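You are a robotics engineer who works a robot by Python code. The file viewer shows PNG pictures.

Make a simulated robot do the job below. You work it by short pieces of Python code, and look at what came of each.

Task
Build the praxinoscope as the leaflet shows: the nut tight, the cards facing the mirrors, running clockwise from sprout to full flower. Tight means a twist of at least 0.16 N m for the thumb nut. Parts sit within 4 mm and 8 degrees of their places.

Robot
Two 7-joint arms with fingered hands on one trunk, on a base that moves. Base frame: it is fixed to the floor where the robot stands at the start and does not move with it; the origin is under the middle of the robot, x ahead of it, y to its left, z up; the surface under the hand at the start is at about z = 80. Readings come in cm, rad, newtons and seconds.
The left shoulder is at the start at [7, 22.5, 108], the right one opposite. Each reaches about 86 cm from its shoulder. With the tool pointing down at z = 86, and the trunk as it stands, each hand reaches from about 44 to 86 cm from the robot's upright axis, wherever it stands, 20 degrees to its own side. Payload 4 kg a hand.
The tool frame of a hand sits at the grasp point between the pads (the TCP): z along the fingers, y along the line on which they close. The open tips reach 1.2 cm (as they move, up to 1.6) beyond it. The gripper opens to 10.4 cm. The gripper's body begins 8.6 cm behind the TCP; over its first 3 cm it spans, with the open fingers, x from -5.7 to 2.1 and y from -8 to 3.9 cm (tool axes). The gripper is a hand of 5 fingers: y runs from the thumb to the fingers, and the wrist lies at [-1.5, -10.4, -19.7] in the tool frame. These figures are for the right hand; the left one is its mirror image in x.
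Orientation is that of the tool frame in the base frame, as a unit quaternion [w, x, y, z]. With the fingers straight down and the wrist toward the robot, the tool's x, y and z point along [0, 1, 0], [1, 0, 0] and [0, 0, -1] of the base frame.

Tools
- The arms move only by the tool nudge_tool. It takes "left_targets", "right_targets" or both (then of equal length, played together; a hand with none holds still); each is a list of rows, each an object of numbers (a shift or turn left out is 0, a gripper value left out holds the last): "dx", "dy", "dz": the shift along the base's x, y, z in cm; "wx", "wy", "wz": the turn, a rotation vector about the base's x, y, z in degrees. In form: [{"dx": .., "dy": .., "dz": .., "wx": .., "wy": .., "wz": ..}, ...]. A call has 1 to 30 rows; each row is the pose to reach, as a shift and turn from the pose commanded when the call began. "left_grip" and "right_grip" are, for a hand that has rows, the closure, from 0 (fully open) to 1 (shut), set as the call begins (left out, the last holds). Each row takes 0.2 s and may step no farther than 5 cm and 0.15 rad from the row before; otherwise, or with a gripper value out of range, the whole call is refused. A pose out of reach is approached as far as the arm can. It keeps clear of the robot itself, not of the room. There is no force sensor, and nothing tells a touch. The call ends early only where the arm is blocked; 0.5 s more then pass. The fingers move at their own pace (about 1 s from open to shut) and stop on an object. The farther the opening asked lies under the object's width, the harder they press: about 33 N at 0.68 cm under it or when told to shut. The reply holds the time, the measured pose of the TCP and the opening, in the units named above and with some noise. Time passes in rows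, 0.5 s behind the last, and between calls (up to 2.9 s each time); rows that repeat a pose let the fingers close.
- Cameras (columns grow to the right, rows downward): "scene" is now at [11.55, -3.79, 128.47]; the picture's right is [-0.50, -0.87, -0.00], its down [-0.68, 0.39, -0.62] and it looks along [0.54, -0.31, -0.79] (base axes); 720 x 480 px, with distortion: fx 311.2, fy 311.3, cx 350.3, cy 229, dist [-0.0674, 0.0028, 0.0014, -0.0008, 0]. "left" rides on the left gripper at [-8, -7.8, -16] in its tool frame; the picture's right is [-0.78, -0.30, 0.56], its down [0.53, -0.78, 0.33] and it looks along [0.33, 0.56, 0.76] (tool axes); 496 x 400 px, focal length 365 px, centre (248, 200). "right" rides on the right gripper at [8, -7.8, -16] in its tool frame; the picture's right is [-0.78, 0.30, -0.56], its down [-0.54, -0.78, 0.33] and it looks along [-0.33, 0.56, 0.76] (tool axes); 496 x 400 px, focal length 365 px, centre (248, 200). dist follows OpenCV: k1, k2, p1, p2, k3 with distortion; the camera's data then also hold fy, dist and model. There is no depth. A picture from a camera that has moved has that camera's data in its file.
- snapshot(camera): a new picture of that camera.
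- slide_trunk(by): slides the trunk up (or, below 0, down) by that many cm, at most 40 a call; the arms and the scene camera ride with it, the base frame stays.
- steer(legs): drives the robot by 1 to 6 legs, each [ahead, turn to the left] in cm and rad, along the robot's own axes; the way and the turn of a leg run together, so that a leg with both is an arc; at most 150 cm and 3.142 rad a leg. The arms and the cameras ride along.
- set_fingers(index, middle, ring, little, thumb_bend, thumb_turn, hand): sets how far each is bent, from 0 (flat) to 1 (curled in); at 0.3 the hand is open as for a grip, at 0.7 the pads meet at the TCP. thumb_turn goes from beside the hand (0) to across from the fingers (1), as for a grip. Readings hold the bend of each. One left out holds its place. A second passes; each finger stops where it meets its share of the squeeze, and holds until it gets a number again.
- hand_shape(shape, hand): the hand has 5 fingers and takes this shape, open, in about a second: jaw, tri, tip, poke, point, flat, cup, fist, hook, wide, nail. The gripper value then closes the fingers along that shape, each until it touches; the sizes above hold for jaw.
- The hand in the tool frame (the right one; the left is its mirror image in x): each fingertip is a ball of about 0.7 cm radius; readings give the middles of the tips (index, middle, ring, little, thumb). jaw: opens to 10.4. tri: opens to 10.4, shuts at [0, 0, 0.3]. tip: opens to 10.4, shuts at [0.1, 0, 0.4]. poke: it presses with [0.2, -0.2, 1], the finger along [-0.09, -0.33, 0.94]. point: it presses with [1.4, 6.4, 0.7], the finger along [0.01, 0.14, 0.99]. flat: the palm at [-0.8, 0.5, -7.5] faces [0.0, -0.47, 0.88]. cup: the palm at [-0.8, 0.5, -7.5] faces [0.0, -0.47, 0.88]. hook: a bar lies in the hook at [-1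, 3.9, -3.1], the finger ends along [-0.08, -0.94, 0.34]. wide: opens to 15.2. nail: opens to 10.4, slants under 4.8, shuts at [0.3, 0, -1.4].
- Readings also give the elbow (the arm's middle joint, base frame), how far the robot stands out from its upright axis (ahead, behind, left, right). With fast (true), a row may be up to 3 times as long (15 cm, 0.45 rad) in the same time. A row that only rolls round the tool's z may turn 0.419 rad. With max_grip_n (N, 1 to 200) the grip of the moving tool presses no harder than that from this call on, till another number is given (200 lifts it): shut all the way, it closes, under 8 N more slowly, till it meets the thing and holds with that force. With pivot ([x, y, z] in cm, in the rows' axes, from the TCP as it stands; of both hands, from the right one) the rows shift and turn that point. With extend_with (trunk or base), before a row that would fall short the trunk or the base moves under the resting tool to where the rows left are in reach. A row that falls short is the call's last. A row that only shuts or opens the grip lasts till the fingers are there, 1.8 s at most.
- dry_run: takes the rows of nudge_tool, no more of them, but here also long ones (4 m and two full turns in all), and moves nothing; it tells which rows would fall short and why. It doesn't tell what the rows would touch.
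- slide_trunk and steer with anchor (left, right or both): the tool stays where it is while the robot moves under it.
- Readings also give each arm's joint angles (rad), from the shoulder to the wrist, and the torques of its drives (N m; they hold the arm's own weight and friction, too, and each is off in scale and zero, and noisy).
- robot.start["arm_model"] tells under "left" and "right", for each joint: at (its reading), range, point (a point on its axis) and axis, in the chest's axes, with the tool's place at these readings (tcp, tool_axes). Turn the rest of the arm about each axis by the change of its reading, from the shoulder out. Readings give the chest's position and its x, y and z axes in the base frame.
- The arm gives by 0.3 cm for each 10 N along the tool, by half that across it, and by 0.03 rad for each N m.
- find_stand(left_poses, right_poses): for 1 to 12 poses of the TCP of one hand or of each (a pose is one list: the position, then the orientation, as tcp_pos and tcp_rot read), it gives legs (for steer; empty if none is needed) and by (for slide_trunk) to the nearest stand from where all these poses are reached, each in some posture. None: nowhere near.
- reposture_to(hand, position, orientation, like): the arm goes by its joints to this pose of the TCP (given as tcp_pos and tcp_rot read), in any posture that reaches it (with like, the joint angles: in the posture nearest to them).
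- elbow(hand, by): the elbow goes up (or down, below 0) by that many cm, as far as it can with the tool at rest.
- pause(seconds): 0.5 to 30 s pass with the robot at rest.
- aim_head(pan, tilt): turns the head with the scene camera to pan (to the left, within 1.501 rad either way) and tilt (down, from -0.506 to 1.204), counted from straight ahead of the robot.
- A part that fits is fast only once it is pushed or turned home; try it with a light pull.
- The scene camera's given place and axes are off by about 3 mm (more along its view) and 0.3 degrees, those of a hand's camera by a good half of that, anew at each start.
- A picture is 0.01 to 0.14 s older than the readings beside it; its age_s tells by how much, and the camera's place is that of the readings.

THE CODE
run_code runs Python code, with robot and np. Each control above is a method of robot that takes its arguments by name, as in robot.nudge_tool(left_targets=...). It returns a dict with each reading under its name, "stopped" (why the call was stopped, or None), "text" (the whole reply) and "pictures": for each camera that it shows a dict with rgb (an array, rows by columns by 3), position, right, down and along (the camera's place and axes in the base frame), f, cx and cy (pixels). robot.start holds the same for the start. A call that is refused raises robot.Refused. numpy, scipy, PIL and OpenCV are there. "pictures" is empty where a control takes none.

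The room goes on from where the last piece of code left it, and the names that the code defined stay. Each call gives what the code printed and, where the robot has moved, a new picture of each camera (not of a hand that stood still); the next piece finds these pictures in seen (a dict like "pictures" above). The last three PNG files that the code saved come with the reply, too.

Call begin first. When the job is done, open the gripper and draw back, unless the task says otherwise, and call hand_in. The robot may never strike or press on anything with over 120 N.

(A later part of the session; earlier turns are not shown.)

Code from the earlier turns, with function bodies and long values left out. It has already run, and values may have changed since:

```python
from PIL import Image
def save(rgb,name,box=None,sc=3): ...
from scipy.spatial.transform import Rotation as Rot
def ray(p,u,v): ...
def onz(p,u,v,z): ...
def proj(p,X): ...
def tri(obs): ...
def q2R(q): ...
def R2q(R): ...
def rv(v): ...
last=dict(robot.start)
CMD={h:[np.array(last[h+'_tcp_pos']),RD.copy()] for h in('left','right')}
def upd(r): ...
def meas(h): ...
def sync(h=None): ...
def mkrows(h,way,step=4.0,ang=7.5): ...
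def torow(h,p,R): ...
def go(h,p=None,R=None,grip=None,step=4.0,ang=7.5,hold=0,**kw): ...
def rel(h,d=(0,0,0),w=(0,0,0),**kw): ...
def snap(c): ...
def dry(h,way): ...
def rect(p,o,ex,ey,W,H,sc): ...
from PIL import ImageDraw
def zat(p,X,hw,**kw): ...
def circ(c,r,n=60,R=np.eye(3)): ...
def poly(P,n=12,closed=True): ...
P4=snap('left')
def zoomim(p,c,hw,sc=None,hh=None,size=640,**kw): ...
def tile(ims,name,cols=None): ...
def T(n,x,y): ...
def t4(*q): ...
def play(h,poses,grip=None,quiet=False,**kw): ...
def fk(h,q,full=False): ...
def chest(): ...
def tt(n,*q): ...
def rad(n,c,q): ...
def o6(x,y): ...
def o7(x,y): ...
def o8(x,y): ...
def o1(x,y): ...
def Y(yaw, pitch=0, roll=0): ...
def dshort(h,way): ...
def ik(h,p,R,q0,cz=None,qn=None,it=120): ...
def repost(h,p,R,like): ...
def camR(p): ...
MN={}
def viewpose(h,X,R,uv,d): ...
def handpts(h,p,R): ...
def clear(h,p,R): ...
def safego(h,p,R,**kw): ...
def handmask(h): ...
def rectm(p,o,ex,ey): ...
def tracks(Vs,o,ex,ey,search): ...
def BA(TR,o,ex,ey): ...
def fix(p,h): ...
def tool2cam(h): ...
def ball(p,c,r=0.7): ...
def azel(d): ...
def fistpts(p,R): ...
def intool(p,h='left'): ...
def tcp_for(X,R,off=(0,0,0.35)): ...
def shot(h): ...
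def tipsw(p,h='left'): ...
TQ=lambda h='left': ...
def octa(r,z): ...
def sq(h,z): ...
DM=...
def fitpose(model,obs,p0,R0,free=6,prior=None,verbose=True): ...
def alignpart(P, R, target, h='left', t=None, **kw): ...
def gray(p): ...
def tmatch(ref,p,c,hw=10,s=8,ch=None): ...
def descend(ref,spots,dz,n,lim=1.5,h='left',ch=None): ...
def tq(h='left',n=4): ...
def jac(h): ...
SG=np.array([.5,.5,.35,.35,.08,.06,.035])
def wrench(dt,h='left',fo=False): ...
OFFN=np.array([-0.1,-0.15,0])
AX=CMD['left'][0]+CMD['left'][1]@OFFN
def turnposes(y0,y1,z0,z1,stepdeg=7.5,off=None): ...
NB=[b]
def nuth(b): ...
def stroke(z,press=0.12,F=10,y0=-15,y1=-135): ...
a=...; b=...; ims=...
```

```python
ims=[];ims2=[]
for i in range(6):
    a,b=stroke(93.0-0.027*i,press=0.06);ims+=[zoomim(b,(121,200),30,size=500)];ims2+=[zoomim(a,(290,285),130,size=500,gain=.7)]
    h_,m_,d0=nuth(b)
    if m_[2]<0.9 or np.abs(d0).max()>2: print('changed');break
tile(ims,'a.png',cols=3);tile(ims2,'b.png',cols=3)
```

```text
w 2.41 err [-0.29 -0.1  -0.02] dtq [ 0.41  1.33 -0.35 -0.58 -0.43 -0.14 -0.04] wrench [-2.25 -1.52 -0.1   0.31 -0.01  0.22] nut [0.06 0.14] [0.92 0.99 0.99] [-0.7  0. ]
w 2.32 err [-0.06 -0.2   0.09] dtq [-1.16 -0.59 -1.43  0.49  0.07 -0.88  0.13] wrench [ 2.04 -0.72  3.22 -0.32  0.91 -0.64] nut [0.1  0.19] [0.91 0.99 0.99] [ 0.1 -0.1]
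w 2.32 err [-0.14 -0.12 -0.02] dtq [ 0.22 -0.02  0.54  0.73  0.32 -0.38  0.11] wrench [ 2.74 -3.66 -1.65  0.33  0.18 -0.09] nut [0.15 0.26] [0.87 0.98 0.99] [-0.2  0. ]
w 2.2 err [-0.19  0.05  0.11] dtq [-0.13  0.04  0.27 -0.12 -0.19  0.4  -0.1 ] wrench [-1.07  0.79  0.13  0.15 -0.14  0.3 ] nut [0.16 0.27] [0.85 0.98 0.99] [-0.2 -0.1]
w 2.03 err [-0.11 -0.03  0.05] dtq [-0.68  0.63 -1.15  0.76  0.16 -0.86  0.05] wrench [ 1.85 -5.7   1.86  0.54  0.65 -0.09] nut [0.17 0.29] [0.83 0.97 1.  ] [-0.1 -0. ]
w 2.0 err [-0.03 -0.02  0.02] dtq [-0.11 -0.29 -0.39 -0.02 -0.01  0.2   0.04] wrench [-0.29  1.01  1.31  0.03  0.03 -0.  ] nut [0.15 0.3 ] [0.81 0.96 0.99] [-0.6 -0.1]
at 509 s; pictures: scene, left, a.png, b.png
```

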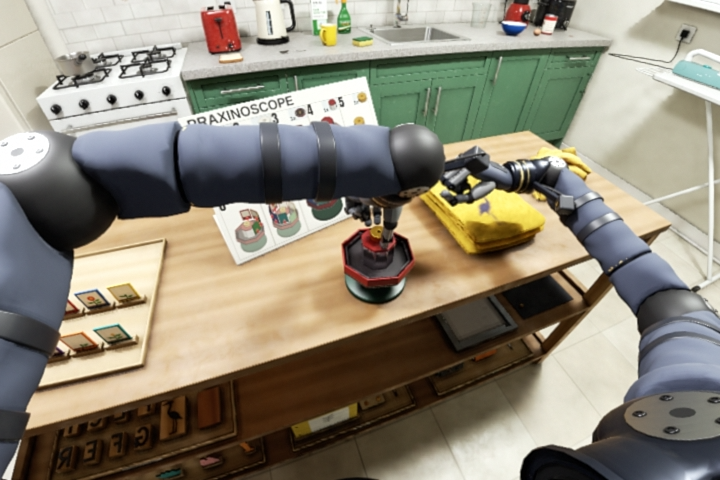

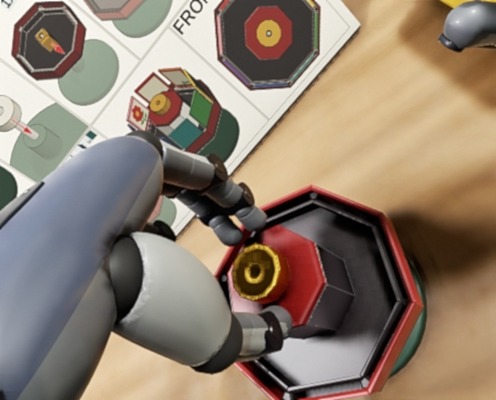

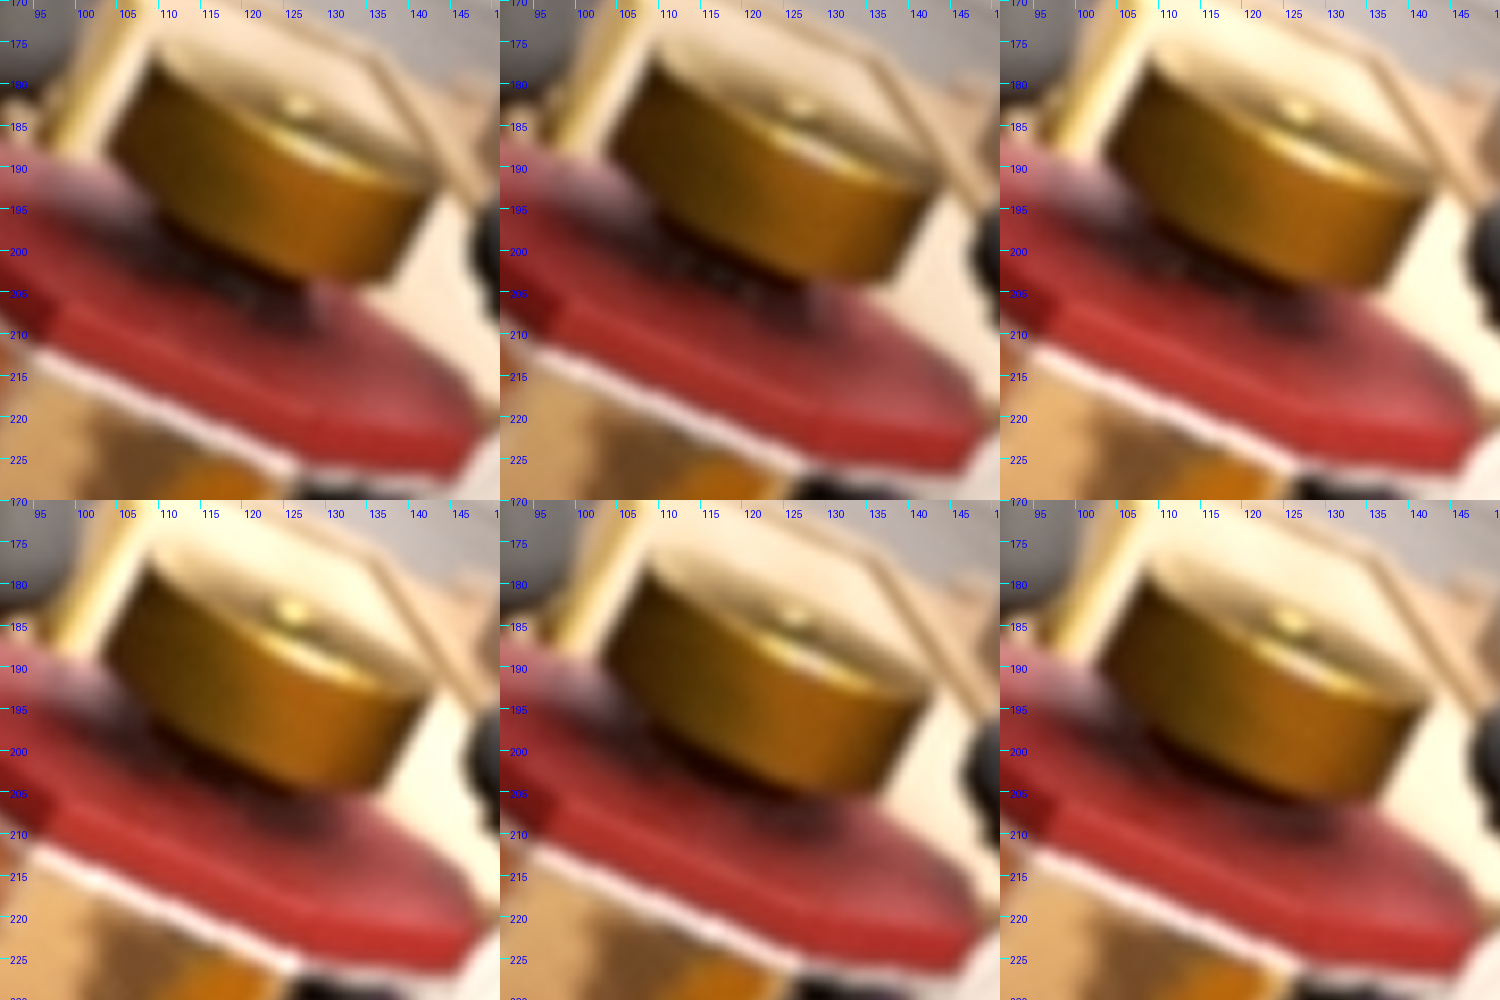

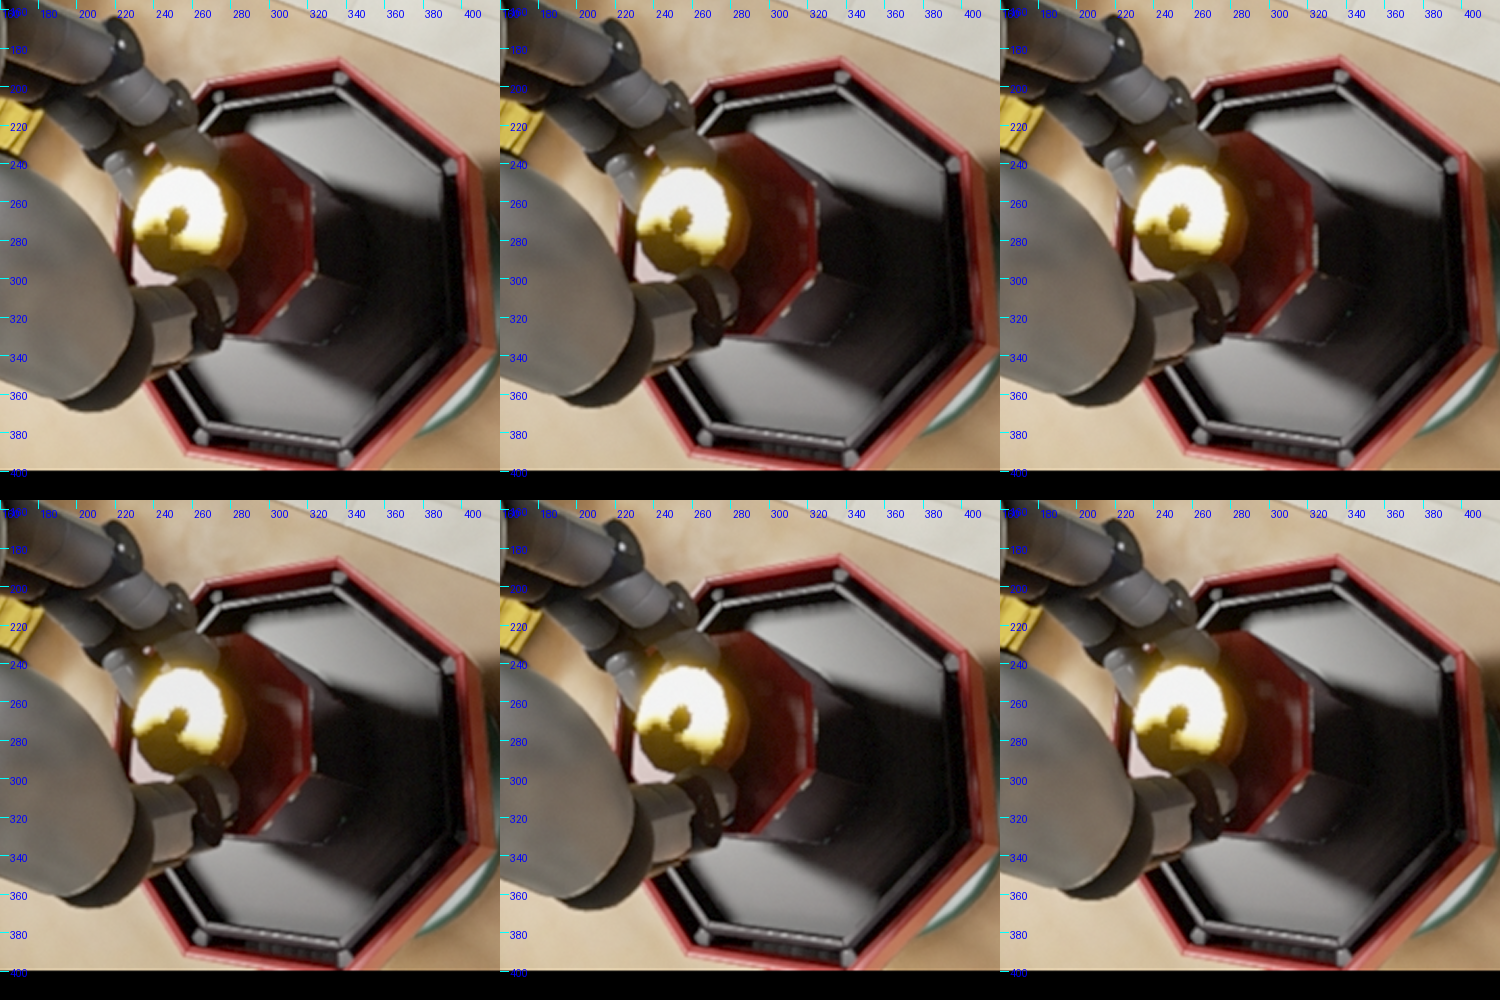

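```python
print(last['chest position'],last['left_joint angles'])
def stroke2(z,press=0.05,F=10,ys=(-15,-45,-75,-105,-135),back=True):
    play('left',turnposes(ys[0]+0.01,ys[0],z,z),quiet=True)
    rel('left',grip=1.0,max_grip_n=F,hold=1,quiet=True)
    rel('left',(0,0,-press),quiet=True);out=[shot('left')]
    for y0,y1 in zip(ys,ys[1:]):
        play('left',turnposes(y0,y1,z-press,z-press),quiet=True);t1=tq(n=2);a=shot('left');out.append(a)
        pm,Rm=a['tcp']['left'];print(y1,t1,a['tips']['left'][[0,1,4]].ravel(),pm-CMD['left'][0],np.degrees(Rot.from_matrix(Rm@CMD['left'][1].T).as_rotvec()))
    rel('left',grip=0.6,hold=0,quiet=True);t2=tq(n=2);print('free',t2)
    if back:
        play('left',turnposes(ys[-1],ys[0],z,z,stepdeg=8),quiet=True)
        b=shot('right');NB.append(b);print(*nuth(b))
    return out
o1_=stroke2(92.83);o2_=stroke2(92.8)
tile([zoomim(a,(258,272),40,size=380,gain=.7) for a in o1_+o2_],'a.png',cols=5)
tile([zoomim(b,(121,200),30,size=600) for b in NB[-3:]],'b.png')
```

```text
[-13.31, -28.92, 107.57] [1.838, -0.195, -1.672, 1.466, 1.203, -1.492, 1.677]
-45 [12.93  3.65  6.32 -0.51 -0.68 -0.17 -0.03] [-0.82  1.64  0.47  0.89  1.49  0.37 -0.08 -2.11  0.28] [-0.17 -0.07  0.09] [ 0.   -0.09  0.17]
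-75 [14.52  3.46  6.74 -0.69 -0.8   0.17 -0.05] [-0.9   1.61  0.36  0.85  1.64  0.38  0.08 -2.08  0.3 ] [-0.18 -0.02  0.16] [-0.17  0.22 -0.03]
-105 [15.62  2.4   7.12  0.31 -0.45  0.58 -0.02] [-0.97  1.52  0.36  0.9   1.59  0.52  0.08 -2.08  0.3 ] [-0.11 -0.08  0.07] [-0.11 -0.07  0.12]
-135 [16.59  2.29  6.54  0.49  0.24  0.62  0.05] [-0.8   1.56  0.31  0.95  1.59  0.42 -0.14 -2.11  0.31] [-0.11  0.01  0.03] [0.04 0.03 0.1 ]
free [16.3   1.79  6.75  0.99  0.47  0.38  0.07]
[0.02 0.28] [0.78 0.95 1.  ] [-0.1 -0. ]
-45 [14.46  1.47  8.22  0.52 -0.38  0.4   0.11] [-0.78  1.6   0.35  0.94  1.36  0.37 -0.01 -2.26  0.32] [ 0.01 -0.01 -0.04] [0.17 0.02 0.41]
-75 [15.38  1.23  8.47  0.68 -0.15  0.69  0.12] [-0.82  1.49  0.43  0.94  1.36  0.37  0.07 -2.13  0.33] [-0.04 -0.09 -0.  ] [-0.12  0.16  0.23]
-105 [16.11  1.8   7.89  1.46  0.28  0.24  0.14] [-0.74  1.6   0.37  0.96  1.38  0.4   0.17 -2.13  0.32] [-0.07 -0.12  0.03] [-0.01  0.14  0.18]
-135 [15.86  1.95  6.42  1.63  0.67 -0.56  0.12] [-0.81  1.64  0.42  0.94  1.25  0.26 -0.03 -2.09  0.29] [-0.03 -0.26  0.01] [ 0.07 -0.14  0.27]
free [16.37  1.57  6.69  0.97  0.53  0.42  0.12]
[0.02 0.23] [0.8  0.94 1.  ] [-0.1 -0. ]
at 544 s; pictures: scene, left, a.png, b.png
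```

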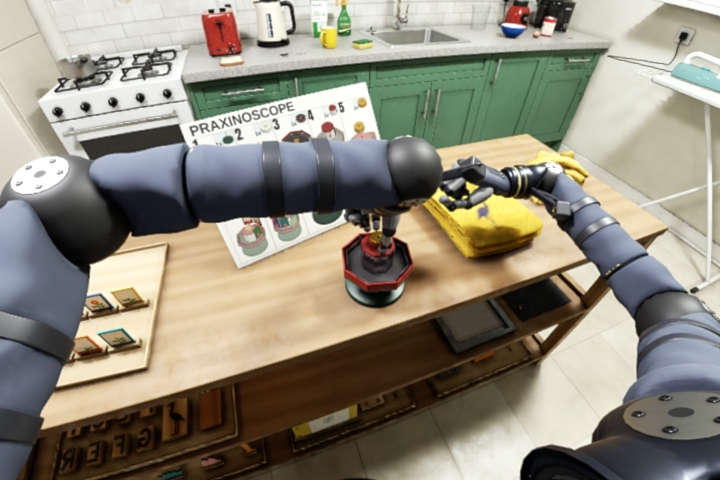

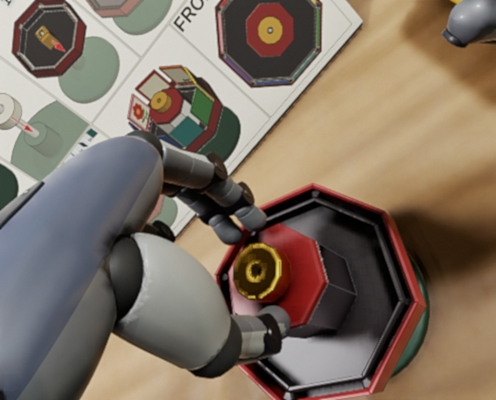

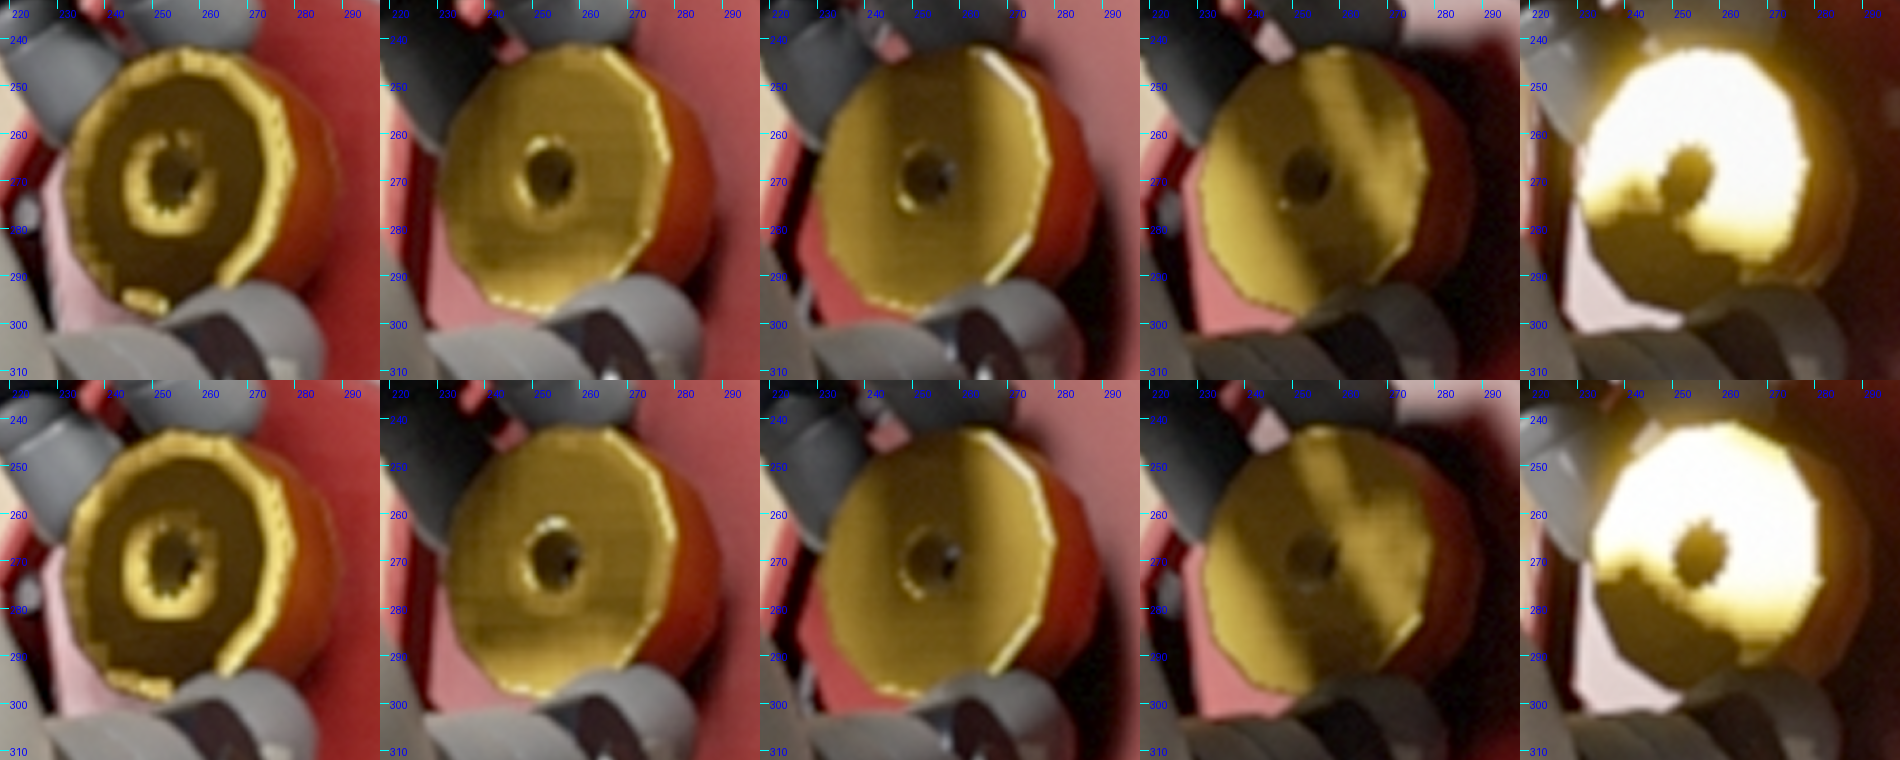

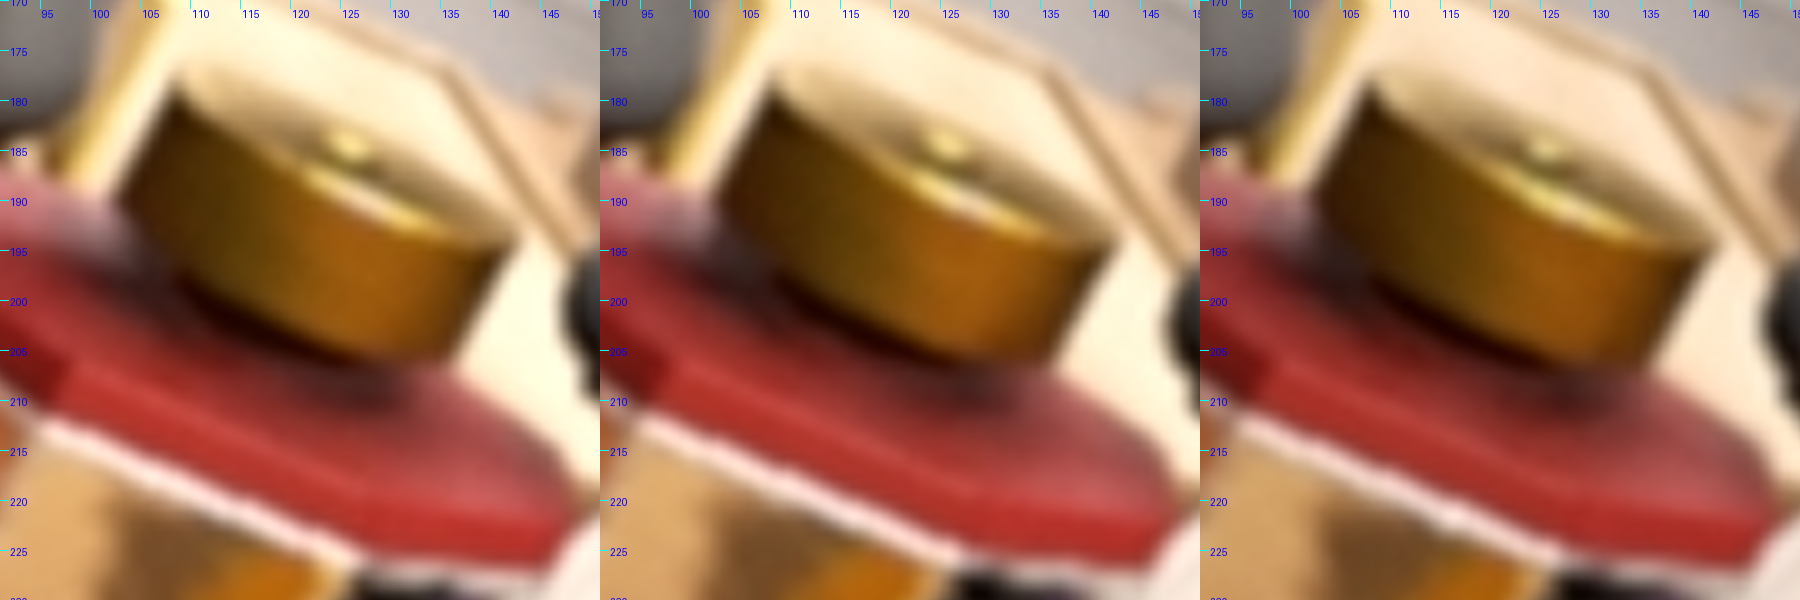

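```python
def nutview(a,z=92.72,size=400):
    t,R=a['tcp']['left'];c=t+R@OFFN;c[2]=z
    im=rect(a,c+[2,2,0],[0,-1,0],[-1,0,0],4,4,size/4)
    im=Image.fromarray((255*(im/255.)**.7).astype(np.uint8));return im
def staged(ys,z,F=None,n=4):
    play('left',turnposes(ys[0]+0.01,ys[0],z,z),quiet=True)
    if F: rel('left',grip=1.0,max_grip_n=F,hold=1,quiet=True)
    out=[];a=shot('left');a['tq']=tq(n=n);out.append(a)
    for y0,y1 in zip(ys,ys[1:]):
        play('left',turnposes(y0,y1,z,z,stepdeg=4),quiet=True);t1=tq(n=n);a=shot('left');a['tq']=t1;a['J']=jac('left');out.append(a)
    if F: rel('left',grip=0.6,quiet=True);out.append(shot('left'))
    return out
YS=[-40,-48,-56,-64,-72,-80]
play('left',turnposes(-15,-40,92.8,92.8),quiet=True)
fr=staged(YS,92.8)
play('left',turnposes(-80,-30,92.8,92.8),quiet=True);play('left',turnposes(-30,-40,92.8,92.8),quiet=True)
gr=staged(YS,92.8,F=12)
def report(fr,gr):
    for f,g in zip(fr[1:],gr[1:]):
        dt=g['tq']-f['tq'];J=g['J'][[0,1,2,5]]
        w=-np.linalg.lstsq(J.T/SG[:,None],dt/SG,rcond=None)[0];w6=-np.linalg.lstsq(g['J'].T/SG[:,None],dt/SG,rcond=None)[0]
        print(dt,'F,tz',w,'6d',w6,g['tips']['left'][[0,1,4],:2].ravel())
report(fr,gr)
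tile([nutview(a) for a in [fr[-1]]+gr],'a.png',cols=4)
```

```text
[-0.53 -1.18  0.62  0.69  0.41  0.54 -0.02] F,tz [2.32 1.25 0.12 0.13] 6d [ 1.3   1.2  -0.14 -0.02 -0.26  0.24] [-0.88  1.58  0.9   1.32 -0.12 -2.05]
[-0.2   0.06 -0.15  0.08 -0.05  0.16 -0.18] F,tz [-0.35  0.6   0.6   0.23] 6d [-0.6  -0.26  0.64  0.17 -0.06  0.3 ] [-0.93  1.57  0.9   1.32  0.   -2.12]
[-0.26 -0.67 -0.31  0.03 -0.02  0.13 -0.17] F,tz [-0.23  0.79  1.09  0.21] 6d [-0.41  2.1   0.91 -0.28 -0.04  0.19] [-0.91  1.59  0.99  1.28  0.   -2.12]
[-0.68 -2.27  0.87  2.29  1.15  0.34  0.13] F,tz [ 5.8  -0.77 -1.1   0.04] 6d [ 5.43 -1.53 -0.99  0.16 -0.1   0.12] [-0.85  1.63  0.83  1.12  0.34 -1.8 ]
[-1.34 -3.48  0.52  2.72  1.29  0.57  0.33] F,tz [ 6.63  1.97  0.63 -0.11] 6d [ 7.12  0.37  0.9   0.35  0.1  -0.16] [-0.79  1.7   0.76  1.25 -0.02 -1.94]
at 584 s; pictures: scene, left, a.png
```

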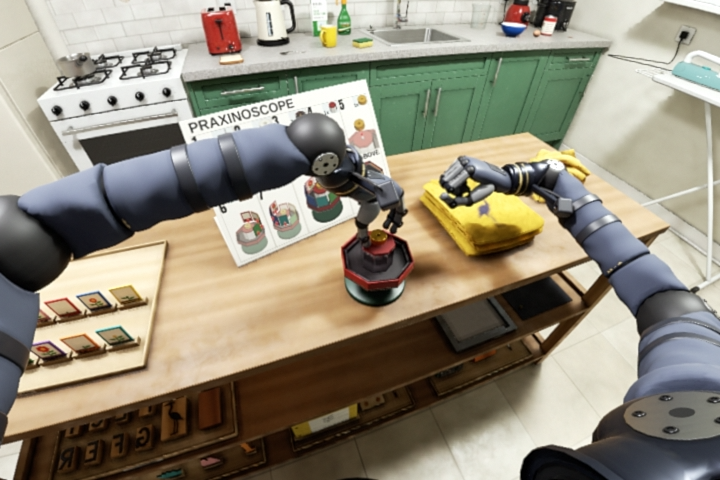

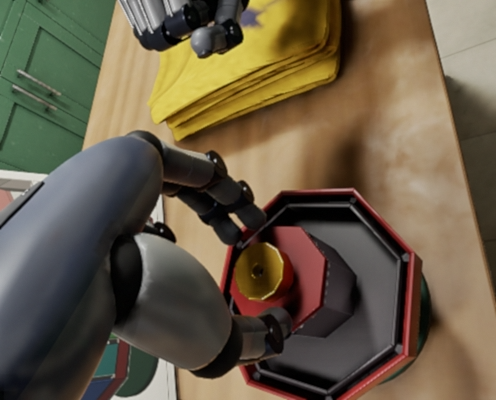

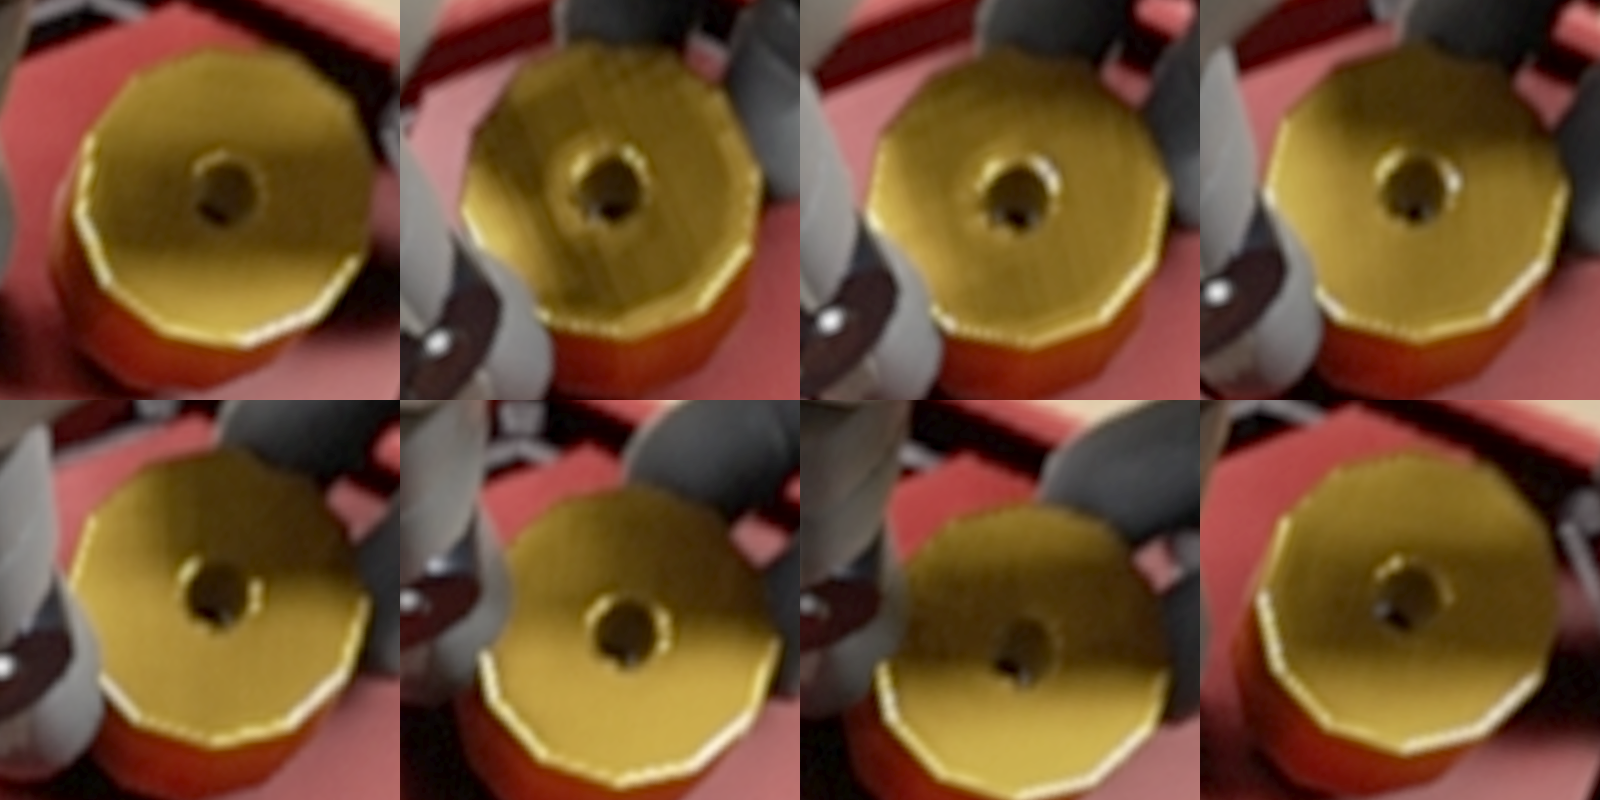

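```python
for f,g in zip(fr,gr):
    print(g['tcp']['left'][0]-g['cmd']['left'][0],np.degrees(Rot.from_matrix(g['tcp']['left'][1]@g['cmd']['left'][1].T).as_rotvec()))
Pd0=np.array([29.06,-58.45,86.1]);Rd0=rv([0,0,-26.5])
L=[poly(Pd0+DM['top']@Rd0.T),circ([29.06,-58.45,80.9],6,120),circ([29.06,-58.45,92.72],1.42)]
tile([zoomim(a,(320,290),125,size=600,gain=.7,lines=L) for a in (gr[0],gr[3],gr[4],gr[5],gr[6])]+[zoomim(shot('right'),(100,260),125,size=600,lines=L)],'a.png',cols=3)
```

```text
[0.12 0.07 0.04] [-0.09  0.19  0.38]
[ 0.07 -0.05  0.06] [0.02 0.02 0.41]
[-0.01  0.01  0.04] [ 0.04 -0.12  0.72]
[ 0.11 -0.01  0.03] [-0.05 -0.15  0.67]
[ 0.39 -0.01  0.05] [ 0.09 -0.16  0.39]
[ 0.44  0.11 -0.01] [-0.13 -0.18  0.16]
at 584 s; pictures: a.png
```

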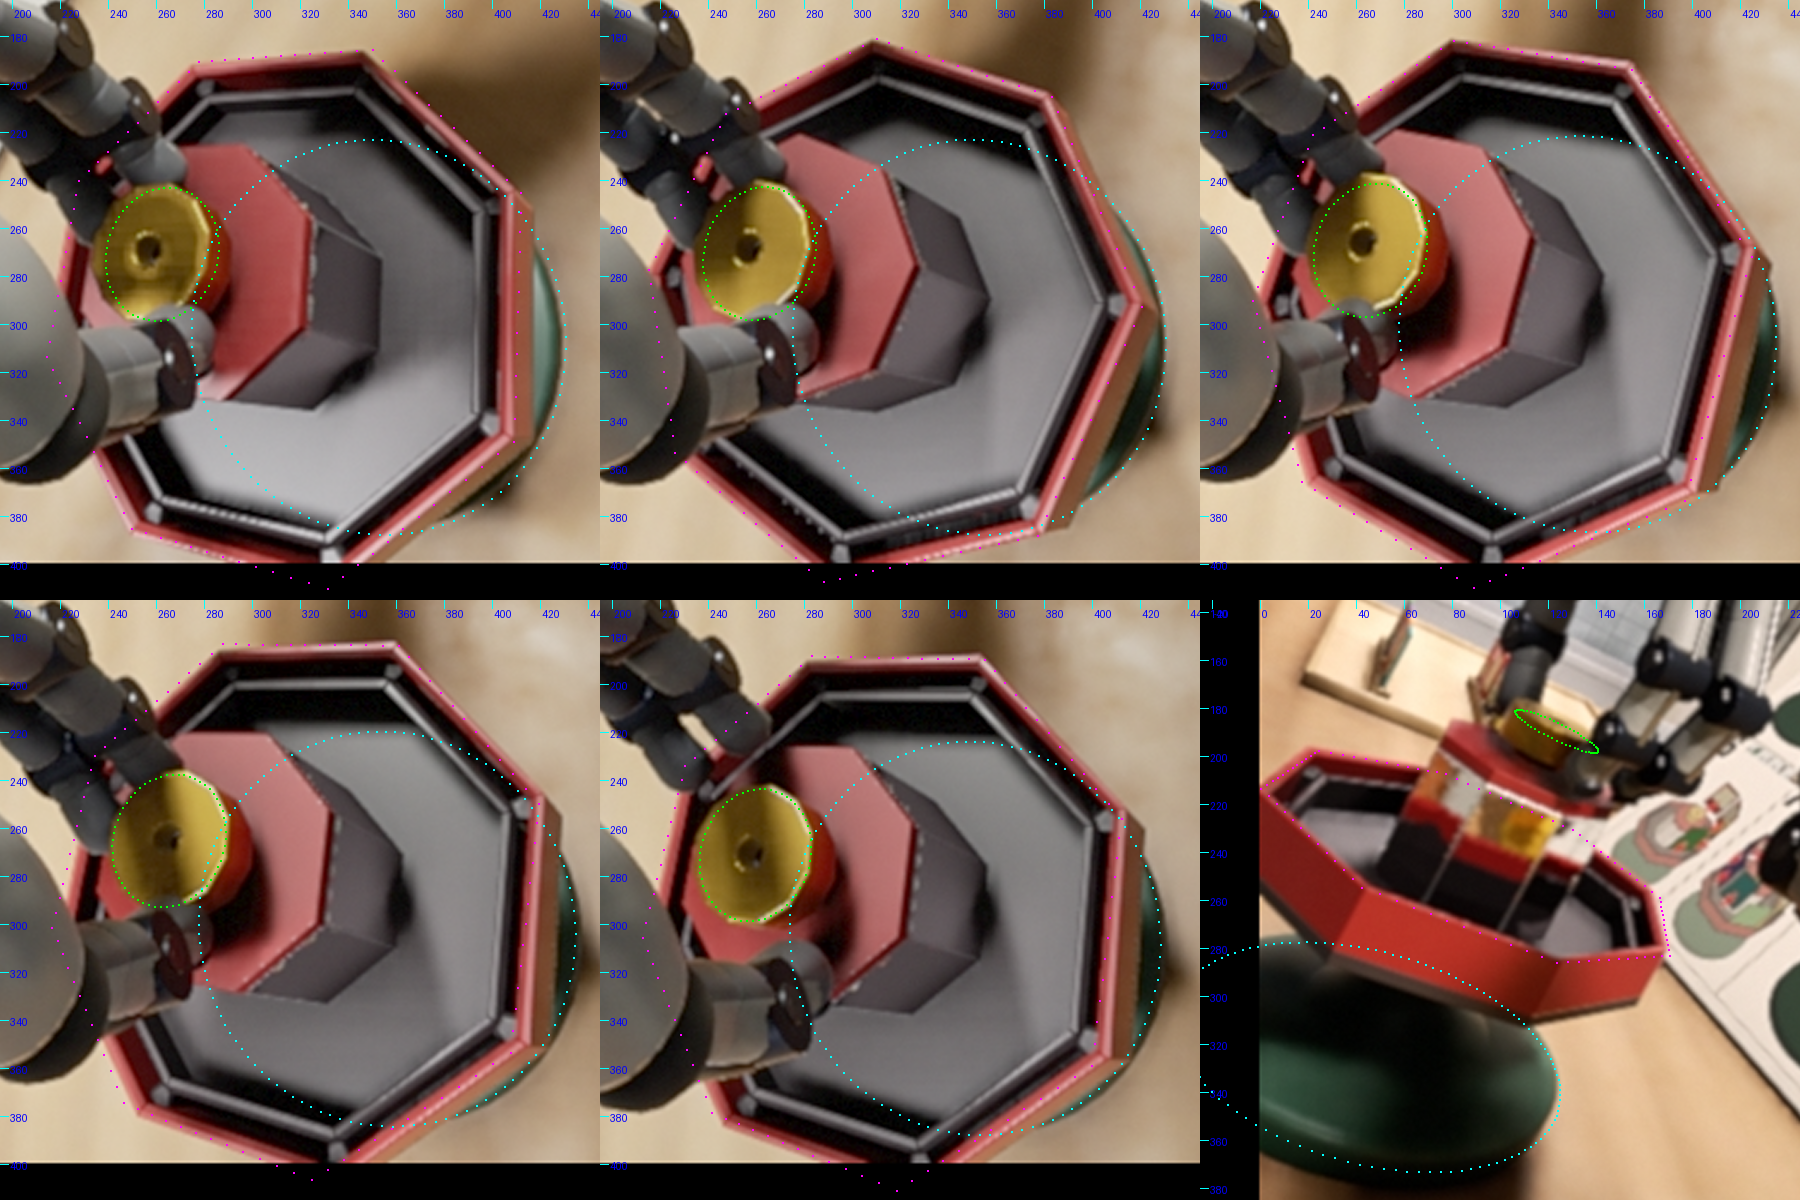

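```python
play('left',turnposes(-80,-30,92.8,92.8),quiet=True);play('left',turnposes(-30,-40,92.8,92.8),quiet=True)
YS=[-40,-46,-52,-58,-64]
fr=staged(YS,92.8,n=6)
play('left',turnposes(-64,-30,92.8,92.8),quiet=True);play('left',turnposes(-30,-40,92.8,92.8),quiet=True)
gr=staged(YS,92.8,F=22,n=6)
report(fr,gr)
for g in gr: print(g['tcp']['left'][0]-g['cmd']['left'][0],np.degrees(Rot.from_matrix(g['tcp']['left'][1]@g['cmd']['left'][1].T).as_rotvec()))
tile([nutview(a,92.8) for a in [fr[-1]]+gr],'a.png',cols=4)
```

```text
[-0.03 -0.71  0.02  0.12  0.07  0.37 -0.02] F,tz [0.44 1.57 0.62 0.09] 6d [ 0.08  1.85  0.5  -0.07 -0.09  0.11] [-1.    1.42  0.92  1.1  -0.13 -2.16]
[ 0.13 -0.38 -0.06  0.06 -0.03  0.22 -0.11] F,tz [-0.09  0.83  0.32  0.17] 6d [-0.25  1.13  0.25 -0.07 -0.04  0.17] [-0.68  1.41  0.78  1.1   0.13 -2.24]
[-0.03 -0.91  0.53  0.17 -0.02  0.63 -0.14] F,tz [0.32 2.48 0.03 0.27] 6d [-0.23  2.38 -0.04  0.01 -0.14  0.34] [-0.89  1.53  0.91  0.99  0.13 -2.24]
[-0.21 -1.59  0.68  0.33  0.05  0.71 -0.17] F,tz [0.66 2.83 0.09 0.32] 6d [ 0.17  3.9  -0.1  -0.24 -0.12  0.34] [-0.89  1.53  0.91  0.99 -0.07 -2.23]
[-0.07  0.01  0.05] [-0.14  0.28  0.25]
[-0.07  0.03  0.09] [-0.06  0.3   0.54]
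[0.05 0.01 0.15] [0.06 0.18 0.54]
[0.04 0.1  0.07] [0.02 0.15 0.74]
[0.11 0.12 0.02] [-0.07  0.02  0.75]
[ 0.07 -0.    0.02] [-0.01  0.06  0.23]
at 629 s; pictures: scene, left, a.png
```

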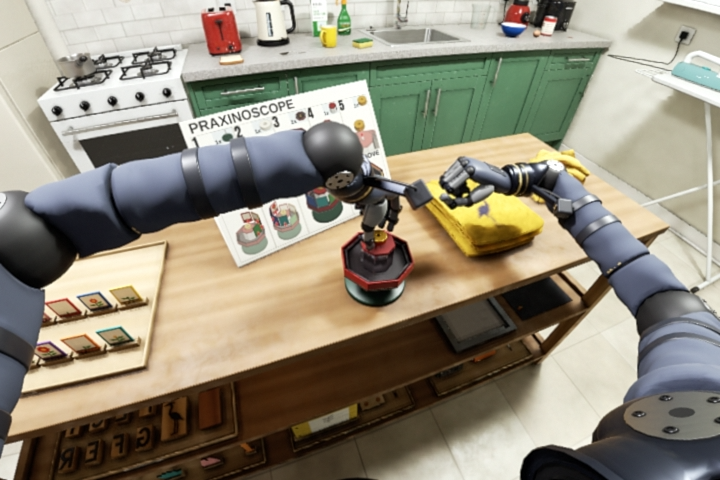

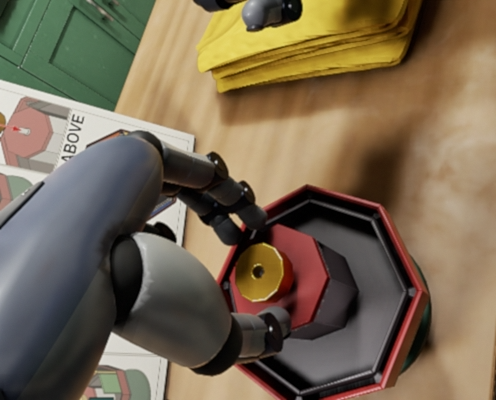

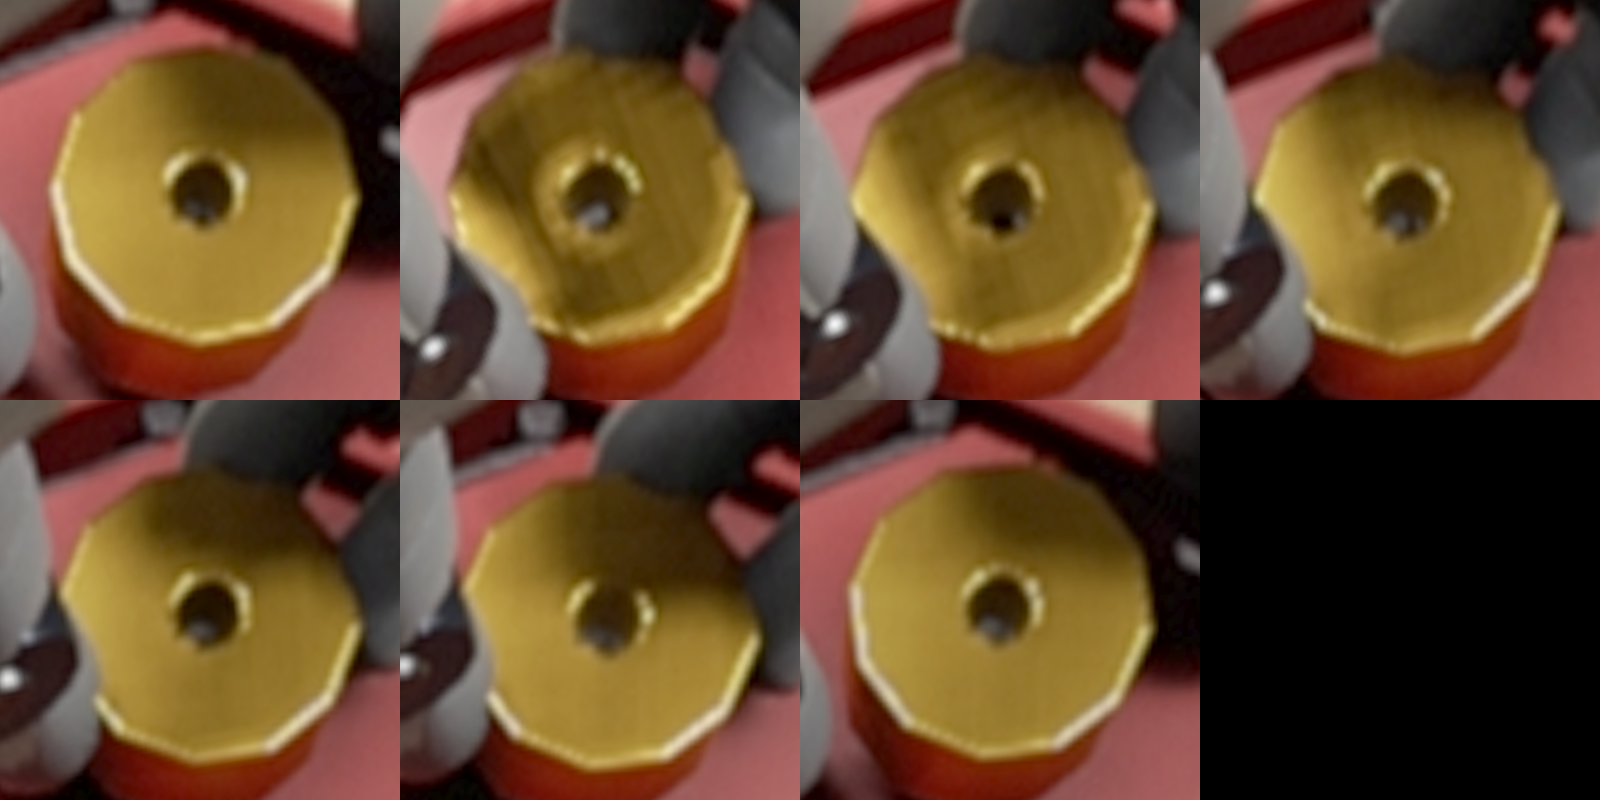

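```python
rel('left',(0,0,6),step=2)
go('left',[33,-50,99],Y(-40),hold=1);D1=shot('left')
go('left',[38,-52,95],Y(-15),hold=1);D2=shot('left')
C0=np.array([29.06,-58.45,86.1])
def topview(p,z,c=C0,yaw=-26.5,W_=15,sc=64,g=.6):
    R=rv([0,0,yaw]);im=rect(p,np.r_[c[:2],z]+R@[W_/2,W_/2,0],R@[0,-1,0],R@[-1,0,0],W_,W_,sc)
    im=Image.fromarray((255*(np.clip(im,0,255)/255.)**g).astype(np.uint8));d=ImageDraw.Draw(im)
    for k in np.arange(-7,7.1,.5):
        x=(W_/2+k)*sc;d.line([(x,W_/2*sc-4),(x,W_/2*sc+4)],fill=(0,255,255));d.line([(W_/2*sc-4,x),(W_/2*sc+4,x)],fill=(0,255,255))
    return im
tile([topview(D2,87.52),topview(P4,82.2,c=np.array([62.47,9.44]),yaw=-17.5)],'a.png')
SL=C0+rv([0,0,-60])@[5.75,0,3]
env=[]
for psi in(-72,-60,-40,-15):
    R=Y(psi);p=C0+rv([0,0,psi])@[5.75,0,5]
    for dz in(0,3,6): env+=[p+[0,0,dz]+R@np.array(q) for q in[(-1,3.5,-3.5),(1,4.2,-3.5),(-1.2,3.5,-8),(1,4,-8),(4.8,2,-4.4),(5,3,-8),(-1,2,-1),(0,0,0),(-8,-7.7,-16),(0,-3,-5),(-1,-5,-10)]]
env=np.array(env)
for yw in(20,35,50):
  for pt in(35,50):
    for ro in(-10,10):
        R=Y(yw,pt,ro);p=viewpose('right',SL,R,(85,220),26);c=p+R@MN['right'][0]
        FP=np.vstack([fistpts(p,R),c]);dm=np.linalg.norm(FP[:,None]-env[None],axis=2).min()
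        q,e,el=ik('right',p,R,last['right_joint angles'],None,last['right_joint angles'],it=50)
        print((yw,pt,ro),p,'cam',c,azel(SL-c),'gap',round(dm,1),round(np.linalg.norm(FP[:,:2]-C0[:2],axis=1).min(),1),'low',round(FP[:,2].min(),1),q,round(e,1),np.round(el))
```

```text
left at [ 29.15 -58.37  98.96] err [-0.14  0.07  0.16] [-0.03  0.11  0.35] w 4.11 t 630.1
left at [ 32.96 -49.96  99.21] err [-0.04  0.04  0.21] [0.16 0.2  0.16] w 4.08 t 631.6
left at [ 38.04 -52.07  94.98] err [ 0.04 -0.07 -0.02] [-0.46  0.22  0.37] w 4.08 t 632.9
(20, 35, -10) [ 28.03 -71.36  95.98] cam [ 10.47 -66.3  103.49] (np.float64(7.6), np.float64(-33.6)) gap 1.0 9.1 low 93.6 [ 0.1   0.67  0.42  2.23  1.17 -1.17 -0.32] 0.0 [-13. -74.  84.]
(20, 35, 10) [ 30.42 -73.48  93.81] cam [ 13.29 -74.28 103.61] (np.float64(30.2), np.float64(-33.9)) gap 2.8 12.1 low 91.0 [ 0.37  1.52 -0.5   1.85  2.58 -0.46 -1.03] 0.0 [-17. -85. 107.]
(20, 50, -10) [ 26.56 -71.9   94.09] cam [  7.65 -67.33  97.53] (np.float64(9.1), np.float64(-18.9)) gap 3.5 10.1 low 90.6 [-0.82  1.22  0.62  2.22  2.47 -0.02 -1.34] 0.0 [-25. -81. 101.]
(20, 50, 10) [ 29.43 -73.84  92.39] cam [ 10.44 -75.32  97.62] (np.float64(29.0), np.float64(-19.1)) gap 3.7 12.6 low 88.5 [-0.17  1.07  0.22  1.83  2.39 -0.63 -1.14] 0.0 [-19. -81.  93.]
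(35, 35, -10) [ 30.21 -72.1   95.98] cam [ 11.95 -71.76 103.49] (np.float64(22.6), np.float64(-33.6)) gap 0.4 9.7 low 93.6 [ 0.42  1.59 -0.51  1.98  2.48 -0.37 -1.14] 0.0 [-18. -85. 109.]
(35, 35, 10) [ 33.07 -73.53  93.81] cam [ 16.74 -78.74 103.61] (np.float64(45.2), np.float64(-33.9)) gap 2.5 12.5 low 91.0 [ 0.6   1.19 -0.45  1.55  2.32 -0.96 -0.98] 0.0 [-10. -84.  99.]
(35, 50, -10) [ 28.93 -73.    94.09] cam [  9.49 -73.48  97.53] (np.float64(24.1), np.float64(-18.9)) gap 2.7 10.9 low 90.6 [-0.18  0.99  0.33  1.94  2.15 -0.65 -1.14] 0.0 [-20. -79.  91.]
(35, 50, 10) [ 32.21 -74.14  92.39] cam [ 14.25 -80.48  97.62] (np.float64(44.0), np.float64(-19.1)) gap 3.9 13.1 low 88.5 [ 0.32  1.12 -0.24  1.5   2.6  -0.95 -1.34] 0.0 [-13. -83.  95.]
(50, 35, -10) [ 32.52 -72.25  95.98] cam [ 14.79 -76.65 103.49] (np.float64(37.6), np.float64(-33.6)) gap 1.1 10.1 low 93.6 [ 0.54  1.25 -0.38  1.69  2.28 -0.88 -1.15] 0.0 [-12. -84. 100.]
(50, 35, 10) [ 35.65 -72.89  93.81] cam [ 21.22 -82.15 103.61] (np.float64(60.2), np.float64(-33.9)) gap 2.8 12.6 low 91.0 [ 0.88  0.96 -0.56  1.21  2.26 -1.36 -1.1 ] 0.0 [ -2. -82.  97.]
(50, 50, -10) [ 31.51 -73.45  94.09] cam [ 12.86 -78.95  97.53] (np.float64(39.1), np.float64(-18.9)) gap 2.4 11.6 low 90.6 [ 0.21  1.12 -0.09  1.62  2.53 -0.91 -1.45] 0.0 [-14. -82.  95.]
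(50, 50, 10) [ 34.97 -73.7   92.39] cam [ 19.27 -84.47  97.62] (np.float64(59.0), np.float64(-19.1)) gap 3.6 13.5 low 88.5 [ 0.72  0.92 -0.44  1.12  2.48 -1.37 -1.34] 0.0 [ -3. -81.  94.]
at 633 s; pictures: scene, left, a.png
```

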